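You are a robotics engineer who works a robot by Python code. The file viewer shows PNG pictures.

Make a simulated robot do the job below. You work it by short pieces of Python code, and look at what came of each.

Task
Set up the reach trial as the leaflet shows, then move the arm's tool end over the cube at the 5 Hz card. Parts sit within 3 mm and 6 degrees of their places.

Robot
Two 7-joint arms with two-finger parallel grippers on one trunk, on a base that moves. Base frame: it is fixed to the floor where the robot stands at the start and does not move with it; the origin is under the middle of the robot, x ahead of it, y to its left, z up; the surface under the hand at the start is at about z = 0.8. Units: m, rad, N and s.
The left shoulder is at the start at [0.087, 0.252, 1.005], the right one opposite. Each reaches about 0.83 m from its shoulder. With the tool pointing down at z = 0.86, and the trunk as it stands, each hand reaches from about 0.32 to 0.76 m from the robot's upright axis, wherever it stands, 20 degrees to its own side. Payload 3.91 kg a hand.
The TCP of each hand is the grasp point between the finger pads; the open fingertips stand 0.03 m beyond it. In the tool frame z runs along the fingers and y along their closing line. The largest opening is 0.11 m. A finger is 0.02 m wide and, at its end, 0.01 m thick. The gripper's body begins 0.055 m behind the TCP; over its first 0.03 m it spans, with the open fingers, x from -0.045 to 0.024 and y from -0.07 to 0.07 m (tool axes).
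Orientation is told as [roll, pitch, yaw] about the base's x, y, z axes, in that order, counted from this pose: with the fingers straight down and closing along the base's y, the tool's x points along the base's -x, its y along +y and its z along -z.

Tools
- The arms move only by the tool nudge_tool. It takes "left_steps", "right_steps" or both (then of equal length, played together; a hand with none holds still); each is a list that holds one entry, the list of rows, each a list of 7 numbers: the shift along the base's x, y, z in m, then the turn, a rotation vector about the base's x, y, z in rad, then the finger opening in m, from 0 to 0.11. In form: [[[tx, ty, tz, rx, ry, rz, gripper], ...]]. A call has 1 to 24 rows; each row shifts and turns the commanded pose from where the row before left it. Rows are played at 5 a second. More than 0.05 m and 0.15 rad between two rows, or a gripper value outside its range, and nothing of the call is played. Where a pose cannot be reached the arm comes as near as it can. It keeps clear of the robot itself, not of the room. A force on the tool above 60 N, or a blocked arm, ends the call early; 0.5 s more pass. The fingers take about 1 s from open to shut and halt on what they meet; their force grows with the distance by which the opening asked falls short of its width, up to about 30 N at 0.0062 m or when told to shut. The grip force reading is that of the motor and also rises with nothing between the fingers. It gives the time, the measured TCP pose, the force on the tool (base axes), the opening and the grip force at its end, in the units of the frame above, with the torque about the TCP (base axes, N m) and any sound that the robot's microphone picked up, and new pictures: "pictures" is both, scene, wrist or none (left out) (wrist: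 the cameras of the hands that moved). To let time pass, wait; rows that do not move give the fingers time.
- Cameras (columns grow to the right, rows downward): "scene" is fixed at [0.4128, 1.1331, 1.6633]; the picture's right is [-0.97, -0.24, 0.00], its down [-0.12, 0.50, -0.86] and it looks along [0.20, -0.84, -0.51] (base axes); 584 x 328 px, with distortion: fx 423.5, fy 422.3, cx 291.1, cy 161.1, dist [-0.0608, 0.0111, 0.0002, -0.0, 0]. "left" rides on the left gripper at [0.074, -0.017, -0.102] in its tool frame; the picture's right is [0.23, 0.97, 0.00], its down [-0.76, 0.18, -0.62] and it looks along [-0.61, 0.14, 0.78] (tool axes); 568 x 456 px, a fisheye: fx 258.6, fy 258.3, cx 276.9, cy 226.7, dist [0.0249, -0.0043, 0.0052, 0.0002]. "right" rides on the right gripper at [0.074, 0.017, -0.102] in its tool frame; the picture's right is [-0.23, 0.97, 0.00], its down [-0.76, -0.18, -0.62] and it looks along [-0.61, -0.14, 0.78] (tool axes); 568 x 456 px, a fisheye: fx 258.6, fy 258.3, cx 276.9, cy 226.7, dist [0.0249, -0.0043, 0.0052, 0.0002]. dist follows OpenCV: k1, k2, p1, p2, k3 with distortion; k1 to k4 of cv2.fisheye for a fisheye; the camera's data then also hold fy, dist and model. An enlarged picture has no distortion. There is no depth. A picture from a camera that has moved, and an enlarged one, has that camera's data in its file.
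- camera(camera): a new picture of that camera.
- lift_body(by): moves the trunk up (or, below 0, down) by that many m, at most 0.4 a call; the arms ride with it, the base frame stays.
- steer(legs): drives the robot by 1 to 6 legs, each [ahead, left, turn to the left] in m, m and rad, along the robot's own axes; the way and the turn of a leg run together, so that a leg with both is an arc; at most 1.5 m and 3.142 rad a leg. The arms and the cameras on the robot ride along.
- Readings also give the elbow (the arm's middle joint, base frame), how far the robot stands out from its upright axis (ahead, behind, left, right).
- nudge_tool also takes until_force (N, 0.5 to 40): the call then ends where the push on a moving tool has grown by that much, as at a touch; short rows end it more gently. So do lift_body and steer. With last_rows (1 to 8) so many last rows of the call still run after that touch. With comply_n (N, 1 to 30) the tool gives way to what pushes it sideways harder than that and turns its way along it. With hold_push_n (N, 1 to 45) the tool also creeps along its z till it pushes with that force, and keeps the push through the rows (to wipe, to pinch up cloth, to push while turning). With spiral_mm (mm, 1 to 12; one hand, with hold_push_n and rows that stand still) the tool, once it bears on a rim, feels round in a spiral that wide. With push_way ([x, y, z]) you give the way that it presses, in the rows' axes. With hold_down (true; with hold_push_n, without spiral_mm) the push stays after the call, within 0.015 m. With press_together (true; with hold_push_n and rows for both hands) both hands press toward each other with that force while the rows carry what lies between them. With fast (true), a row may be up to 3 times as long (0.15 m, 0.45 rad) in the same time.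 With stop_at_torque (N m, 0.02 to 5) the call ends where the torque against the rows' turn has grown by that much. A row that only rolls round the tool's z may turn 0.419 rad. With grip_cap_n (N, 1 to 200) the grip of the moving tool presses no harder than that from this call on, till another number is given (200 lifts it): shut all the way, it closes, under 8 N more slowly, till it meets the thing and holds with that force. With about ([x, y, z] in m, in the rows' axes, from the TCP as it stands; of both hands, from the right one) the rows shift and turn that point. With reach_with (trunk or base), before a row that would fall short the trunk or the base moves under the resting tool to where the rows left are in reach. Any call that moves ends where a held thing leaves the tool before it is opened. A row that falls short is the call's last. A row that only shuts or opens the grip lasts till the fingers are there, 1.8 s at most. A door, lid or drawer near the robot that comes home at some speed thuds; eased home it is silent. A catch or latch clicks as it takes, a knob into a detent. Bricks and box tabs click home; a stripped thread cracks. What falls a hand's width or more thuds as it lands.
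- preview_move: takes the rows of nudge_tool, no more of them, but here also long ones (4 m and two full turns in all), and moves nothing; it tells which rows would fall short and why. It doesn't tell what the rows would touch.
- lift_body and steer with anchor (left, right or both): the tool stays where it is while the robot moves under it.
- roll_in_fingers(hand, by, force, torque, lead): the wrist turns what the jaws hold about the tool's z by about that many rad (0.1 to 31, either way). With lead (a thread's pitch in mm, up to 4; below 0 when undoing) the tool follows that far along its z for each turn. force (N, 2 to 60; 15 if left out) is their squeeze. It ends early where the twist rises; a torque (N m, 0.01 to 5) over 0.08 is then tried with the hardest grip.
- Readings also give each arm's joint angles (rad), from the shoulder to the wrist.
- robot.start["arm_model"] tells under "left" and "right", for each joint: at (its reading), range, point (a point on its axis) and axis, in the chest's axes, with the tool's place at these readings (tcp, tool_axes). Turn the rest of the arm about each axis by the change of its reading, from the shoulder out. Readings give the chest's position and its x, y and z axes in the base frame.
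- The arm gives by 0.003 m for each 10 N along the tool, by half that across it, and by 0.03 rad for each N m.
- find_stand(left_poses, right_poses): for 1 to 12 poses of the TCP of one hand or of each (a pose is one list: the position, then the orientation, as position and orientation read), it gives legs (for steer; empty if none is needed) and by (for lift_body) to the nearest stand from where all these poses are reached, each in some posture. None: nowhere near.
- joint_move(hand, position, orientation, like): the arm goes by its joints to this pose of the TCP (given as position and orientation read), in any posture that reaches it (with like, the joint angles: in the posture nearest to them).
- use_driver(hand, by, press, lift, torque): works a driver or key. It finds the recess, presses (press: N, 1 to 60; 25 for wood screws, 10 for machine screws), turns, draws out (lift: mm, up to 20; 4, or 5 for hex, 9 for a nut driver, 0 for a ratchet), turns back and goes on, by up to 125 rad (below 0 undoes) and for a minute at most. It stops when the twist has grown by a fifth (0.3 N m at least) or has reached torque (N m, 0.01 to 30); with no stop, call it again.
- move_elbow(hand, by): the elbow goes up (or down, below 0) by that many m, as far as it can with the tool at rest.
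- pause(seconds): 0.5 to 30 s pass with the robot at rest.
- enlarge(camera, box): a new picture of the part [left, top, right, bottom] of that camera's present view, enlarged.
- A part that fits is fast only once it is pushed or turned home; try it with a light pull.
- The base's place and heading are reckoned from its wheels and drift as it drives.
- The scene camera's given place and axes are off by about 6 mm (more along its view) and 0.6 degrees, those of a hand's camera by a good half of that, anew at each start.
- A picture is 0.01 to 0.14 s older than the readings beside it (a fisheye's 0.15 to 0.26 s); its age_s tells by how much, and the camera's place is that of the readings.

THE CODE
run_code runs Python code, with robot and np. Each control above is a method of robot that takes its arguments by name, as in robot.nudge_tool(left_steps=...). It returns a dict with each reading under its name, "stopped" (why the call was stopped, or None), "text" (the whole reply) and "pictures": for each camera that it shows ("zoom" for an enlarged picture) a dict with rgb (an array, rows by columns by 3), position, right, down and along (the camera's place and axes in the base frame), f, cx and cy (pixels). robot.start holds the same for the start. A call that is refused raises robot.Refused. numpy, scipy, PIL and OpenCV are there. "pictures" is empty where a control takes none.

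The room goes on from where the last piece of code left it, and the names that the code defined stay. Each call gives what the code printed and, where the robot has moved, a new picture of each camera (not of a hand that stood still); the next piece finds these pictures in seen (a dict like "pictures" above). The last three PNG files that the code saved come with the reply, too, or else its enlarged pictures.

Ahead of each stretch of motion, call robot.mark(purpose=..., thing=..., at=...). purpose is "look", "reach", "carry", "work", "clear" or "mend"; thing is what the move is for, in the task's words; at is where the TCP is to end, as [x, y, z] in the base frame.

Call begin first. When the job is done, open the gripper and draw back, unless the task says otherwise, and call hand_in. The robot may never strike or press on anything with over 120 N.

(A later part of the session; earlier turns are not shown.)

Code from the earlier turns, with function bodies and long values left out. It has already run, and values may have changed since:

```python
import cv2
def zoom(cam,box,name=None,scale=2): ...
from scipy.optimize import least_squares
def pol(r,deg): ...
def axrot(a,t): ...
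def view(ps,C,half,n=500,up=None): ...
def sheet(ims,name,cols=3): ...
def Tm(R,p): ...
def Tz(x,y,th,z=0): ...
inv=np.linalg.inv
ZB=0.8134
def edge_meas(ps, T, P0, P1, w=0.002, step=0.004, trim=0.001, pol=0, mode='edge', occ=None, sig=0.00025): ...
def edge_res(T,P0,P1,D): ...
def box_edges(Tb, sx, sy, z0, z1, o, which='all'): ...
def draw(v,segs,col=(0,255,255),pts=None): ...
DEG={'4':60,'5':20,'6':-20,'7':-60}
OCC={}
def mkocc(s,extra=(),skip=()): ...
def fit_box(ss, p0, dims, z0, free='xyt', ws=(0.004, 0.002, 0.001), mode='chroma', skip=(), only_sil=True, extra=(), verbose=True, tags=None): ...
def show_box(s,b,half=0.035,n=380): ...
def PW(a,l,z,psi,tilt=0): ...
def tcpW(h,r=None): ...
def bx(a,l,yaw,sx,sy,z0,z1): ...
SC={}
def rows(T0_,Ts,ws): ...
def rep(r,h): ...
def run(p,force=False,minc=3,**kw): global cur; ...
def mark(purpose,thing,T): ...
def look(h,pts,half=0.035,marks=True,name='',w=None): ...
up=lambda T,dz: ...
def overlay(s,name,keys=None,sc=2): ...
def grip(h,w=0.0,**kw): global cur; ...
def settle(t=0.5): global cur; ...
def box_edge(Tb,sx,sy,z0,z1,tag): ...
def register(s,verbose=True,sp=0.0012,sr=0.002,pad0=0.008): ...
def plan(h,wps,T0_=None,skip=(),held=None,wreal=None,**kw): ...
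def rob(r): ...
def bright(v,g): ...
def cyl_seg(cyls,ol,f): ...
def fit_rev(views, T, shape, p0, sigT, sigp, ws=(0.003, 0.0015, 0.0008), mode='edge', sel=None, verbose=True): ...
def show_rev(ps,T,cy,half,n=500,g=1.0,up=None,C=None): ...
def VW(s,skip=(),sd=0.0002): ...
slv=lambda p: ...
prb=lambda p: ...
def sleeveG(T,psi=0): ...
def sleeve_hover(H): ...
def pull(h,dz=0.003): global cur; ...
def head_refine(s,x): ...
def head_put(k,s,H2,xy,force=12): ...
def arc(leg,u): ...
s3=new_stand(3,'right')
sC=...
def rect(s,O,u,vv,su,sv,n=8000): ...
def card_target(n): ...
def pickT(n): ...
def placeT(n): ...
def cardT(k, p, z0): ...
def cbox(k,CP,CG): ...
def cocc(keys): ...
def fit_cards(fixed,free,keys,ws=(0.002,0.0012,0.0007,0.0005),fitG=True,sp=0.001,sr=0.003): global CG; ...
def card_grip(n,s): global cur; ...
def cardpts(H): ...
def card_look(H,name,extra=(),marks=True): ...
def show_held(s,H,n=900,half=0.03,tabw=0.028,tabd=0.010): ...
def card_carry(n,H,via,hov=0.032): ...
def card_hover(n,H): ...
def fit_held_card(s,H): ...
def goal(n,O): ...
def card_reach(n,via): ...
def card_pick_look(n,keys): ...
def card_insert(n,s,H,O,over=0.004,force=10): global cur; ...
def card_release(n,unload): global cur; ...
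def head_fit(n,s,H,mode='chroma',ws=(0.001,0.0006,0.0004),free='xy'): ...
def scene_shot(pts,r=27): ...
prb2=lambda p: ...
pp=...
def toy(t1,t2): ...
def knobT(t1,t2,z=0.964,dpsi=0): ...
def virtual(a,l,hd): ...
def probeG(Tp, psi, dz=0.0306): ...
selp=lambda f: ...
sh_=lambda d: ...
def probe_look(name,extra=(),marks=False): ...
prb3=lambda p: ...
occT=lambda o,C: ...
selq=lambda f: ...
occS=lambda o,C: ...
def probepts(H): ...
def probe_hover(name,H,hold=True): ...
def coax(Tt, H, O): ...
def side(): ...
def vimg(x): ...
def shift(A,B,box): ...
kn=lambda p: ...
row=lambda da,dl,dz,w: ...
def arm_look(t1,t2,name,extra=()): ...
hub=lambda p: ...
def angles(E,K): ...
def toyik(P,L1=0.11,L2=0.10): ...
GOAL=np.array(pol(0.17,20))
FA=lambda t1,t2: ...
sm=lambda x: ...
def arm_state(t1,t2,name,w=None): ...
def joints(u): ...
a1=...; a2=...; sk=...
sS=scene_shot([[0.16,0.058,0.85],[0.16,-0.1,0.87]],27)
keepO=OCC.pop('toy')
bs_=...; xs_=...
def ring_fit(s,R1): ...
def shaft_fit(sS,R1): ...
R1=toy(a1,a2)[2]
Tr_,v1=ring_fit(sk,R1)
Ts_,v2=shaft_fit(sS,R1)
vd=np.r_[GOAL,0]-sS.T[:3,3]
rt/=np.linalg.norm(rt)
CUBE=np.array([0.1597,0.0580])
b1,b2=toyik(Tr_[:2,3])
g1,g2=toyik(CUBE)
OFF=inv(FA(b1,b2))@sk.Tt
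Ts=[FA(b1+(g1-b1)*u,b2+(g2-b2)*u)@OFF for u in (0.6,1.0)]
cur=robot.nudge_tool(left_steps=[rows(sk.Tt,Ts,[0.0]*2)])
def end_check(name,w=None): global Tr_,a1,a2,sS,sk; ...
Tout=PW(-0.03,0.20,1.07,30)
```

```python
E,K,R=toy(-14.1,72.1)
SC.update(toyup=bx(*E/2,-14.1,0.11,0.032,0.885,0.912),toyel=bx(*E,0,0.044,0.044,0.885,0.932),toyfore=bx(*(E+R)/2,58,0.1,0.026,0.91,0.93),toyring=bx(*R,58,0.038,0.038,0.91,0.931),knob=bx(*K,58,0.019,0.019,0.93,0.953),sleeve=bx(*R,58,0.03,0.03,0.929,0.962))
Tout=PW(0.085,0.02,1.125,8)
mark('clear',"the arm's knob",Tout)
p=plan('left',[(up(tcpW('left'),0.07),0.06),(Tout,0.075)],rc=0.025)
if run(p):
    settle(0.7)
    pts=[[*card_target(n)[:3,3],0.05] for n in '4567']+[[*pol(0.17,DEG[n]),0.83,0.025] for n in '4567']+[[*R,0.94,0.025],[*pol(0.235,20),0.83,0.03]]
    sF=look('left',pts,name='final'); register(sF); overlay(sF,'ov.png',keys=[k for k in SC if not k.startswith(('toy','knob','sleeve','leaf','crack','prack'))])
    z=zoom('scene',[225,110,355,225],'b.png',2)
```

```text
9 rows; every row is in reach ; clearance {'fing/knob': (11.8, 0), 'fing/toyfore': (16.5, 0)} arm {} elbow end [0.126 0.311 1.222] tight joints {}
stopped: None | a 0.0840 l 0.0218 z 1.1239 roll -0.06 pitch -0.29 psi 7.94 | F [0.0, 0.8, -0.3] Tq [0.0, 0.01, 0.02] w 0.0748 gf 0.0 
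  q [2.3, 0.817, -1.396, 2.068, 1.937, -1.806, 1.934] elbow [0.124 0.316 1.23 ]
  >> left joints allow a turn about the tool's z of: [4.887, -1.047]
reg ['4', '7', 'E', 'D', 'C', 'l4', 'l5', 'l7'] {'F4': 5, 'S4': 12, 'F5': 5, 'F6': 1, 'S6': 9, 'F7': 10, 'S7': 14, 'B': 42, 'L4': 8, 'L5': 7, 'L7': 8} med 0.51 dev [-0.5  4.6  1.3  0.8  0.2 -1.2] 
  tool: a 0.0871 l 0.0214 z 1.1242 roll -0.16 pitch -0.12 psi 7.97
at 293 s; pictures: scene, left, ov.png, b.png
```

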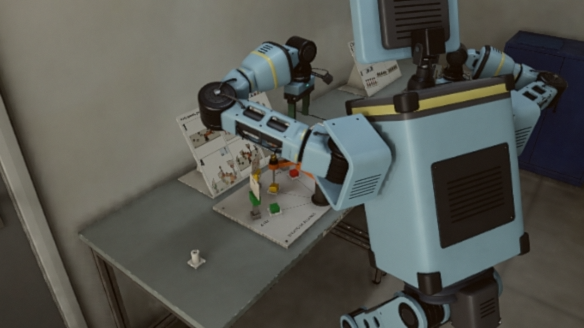

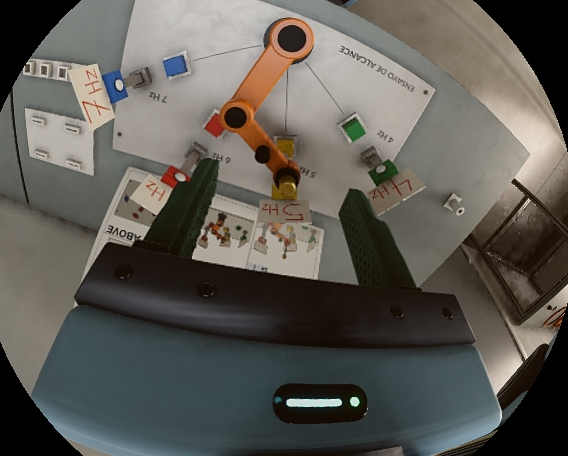

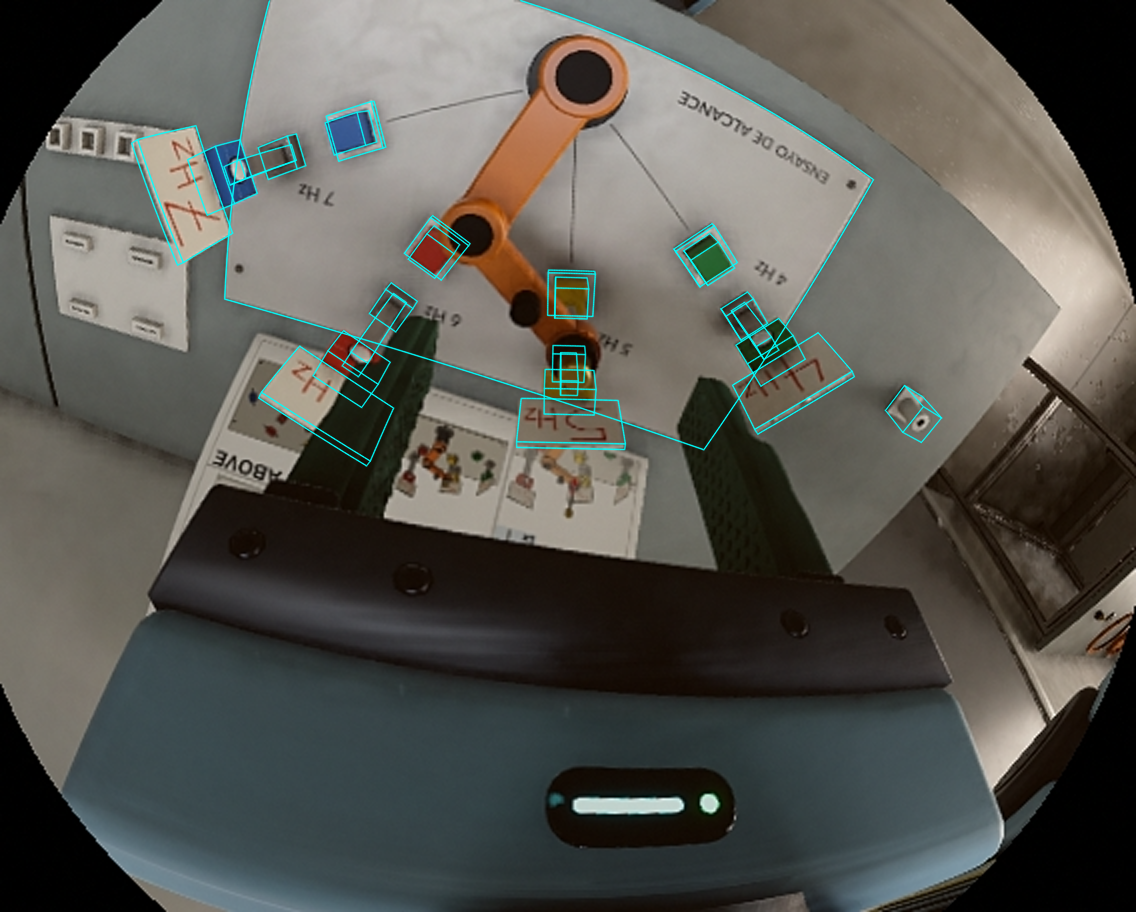

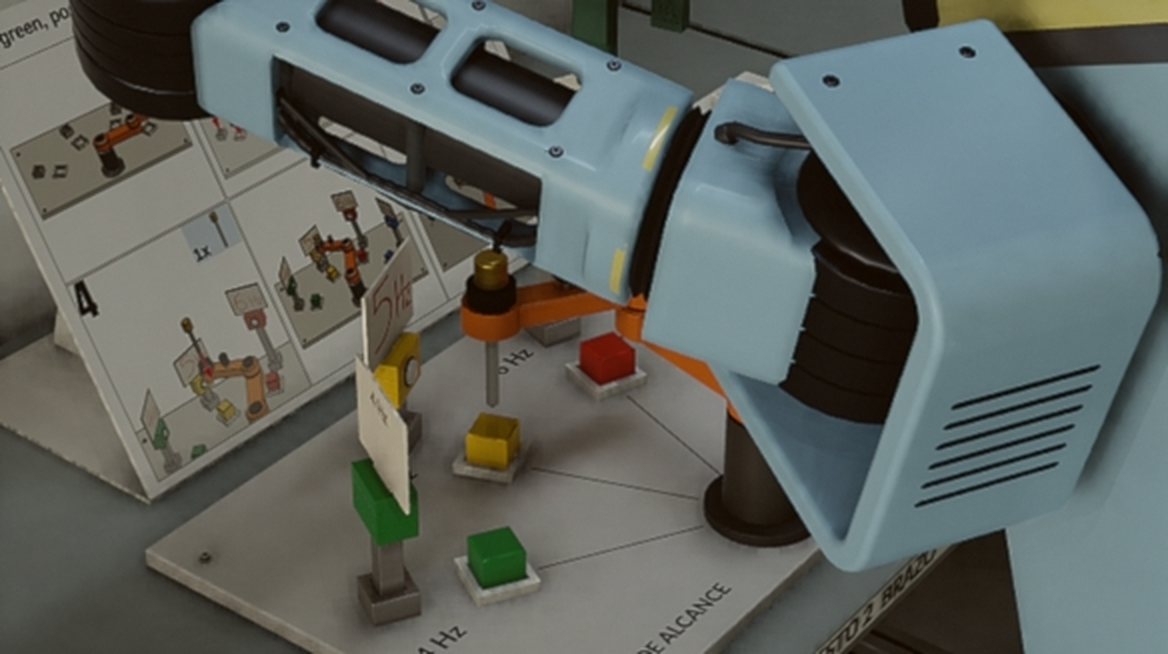

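```python
vs=[]
OCC['toy']=[SC[k] for k in ('toybase','toyup','toyel','toyfore','toyring','knob','sleeve')]
for n in '4567':
    O=card_target(n); x=np.zeros(3); mk=lambda x:(O@Tz(x[0],x[1],0)@Tm(axrot(np.array([0,1.,0]),x[2]),[0,0,0]),0.002,0.0758,0,0.0558)
    for w in (0.002,0.001,0.0006):
        occ=mkocc(sF,skip=['c'+n]); ob=[]
        for tag,P0,P1,sil in box_edges(*mk(x),sF.T[:3,3]):
            if not sil: continue
            m=edge_meas(sF.ps(),sF.T,P0,P1,w,step=0.006,trim=0.001,occ=occ,mode='edge')
            if m: ob.append((tag,np.array([a for a,_ in m])))
        x=least_squares(lambda y:np.concatenate([rob(edge_res(sF.T,*box_edge(*mk(y),t),D)/0.0003) for t,D in ob]+[y/[0.005,0.005,0.1]]),x,x_scale=0.001).x
    print('card',n,'off mm',np.round(x[:2]*1000,1),'lean deg %.1f'%np.degrees(x[2])); vs.append(show_box(sF,mk(x),0.06,500))
for n,k in zip('467',('gcube','rcube','bcube')):
    xx,b=fit_box([sF],(*pol(0.17,DEG[n]),np.radians(DEG[n])),(0.025,0.025,0.025),ZB,'xyt',ws=(0.002,0.001,0.0006),skip=[k],tags='t',verbose=False); print(k,np.round((xx[:2]-pol(0.17,DEG[n]))*1000,1),round(np.degrees(xx[2])-DEG[n],1))
a1,a2=-14.2,72.3
Tr_,v1=ring_fit(sF,CUBE); sS=scene_shot([[0.16,0.058,0.89]],27); Ts_,v2=shaft_fit(sS,CUBE)
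print('ring - cube',np.round((Tr_[:2,3]-CUBE)*1000,1),'scene across %.2f'%(1000*rt@(Ts_[:2,3]-CUBE)))
vs+=[cv2.resize(v1['rgb'],(500,500)),bright(view(sS.ps(),[0.16,0.058,0.895],0.07,500,up=[0,0,1.]),1.6)]
sheet(vs,'a.png',3); print(cur['left_grip_width'],cur['right_grip_width'])
```

```text
card 4 off mm [ 0.2 -0.1] lean deg 0.0
card 5 off mm [ 0.3 -0.3] lean deg 0.2
card 6 off mm [-0.1  0.5] lean deg 0.6
card 7 off mm [-0.3  0.7] lean deg -1.1
gcube [0.1 0.3] 0.1
rcube [-0.5 -0.5] 0.1
bcube [-0.1 -0.4] 0.1
rev [0.1595 0.0579 0.9425] axis [-0. -0.  1.] shape [0.] n 40 med 0.49
rev [0.1598 0.0573 0.9425] axis [ 0. -0.  1.] shape [0.] n 14 med 0.41
ring - cube [-0.2 -0.1] scene across 0.33
0.0748 0.0301
at 293 s; pictures: a.png
```

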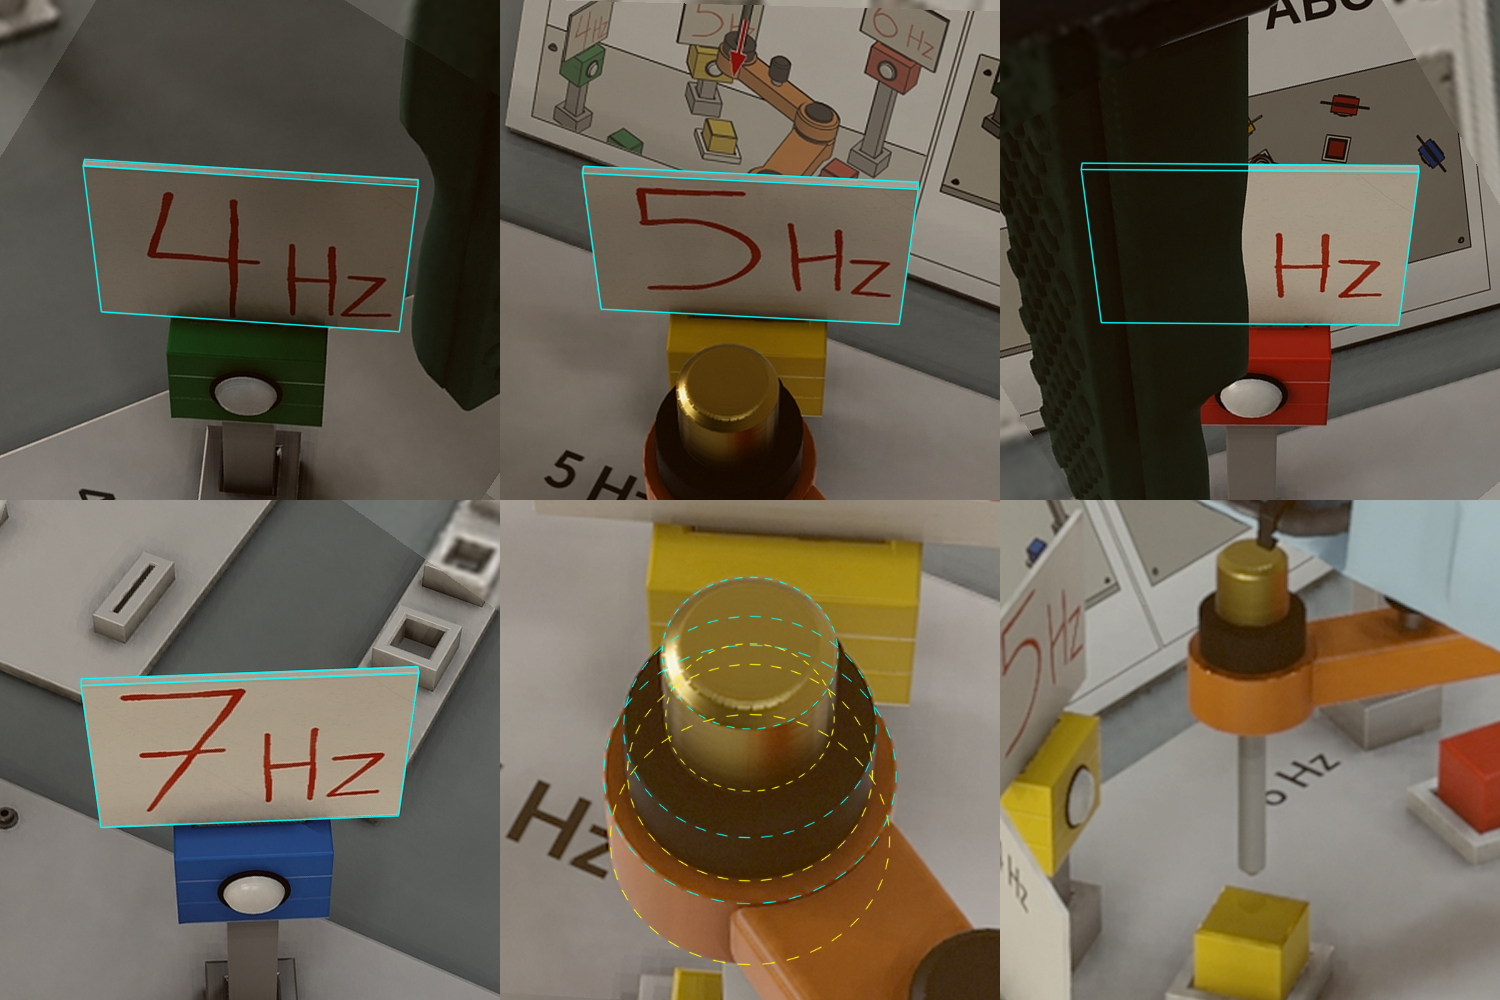

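Request:
hand_in()

```text
Handed in.
```

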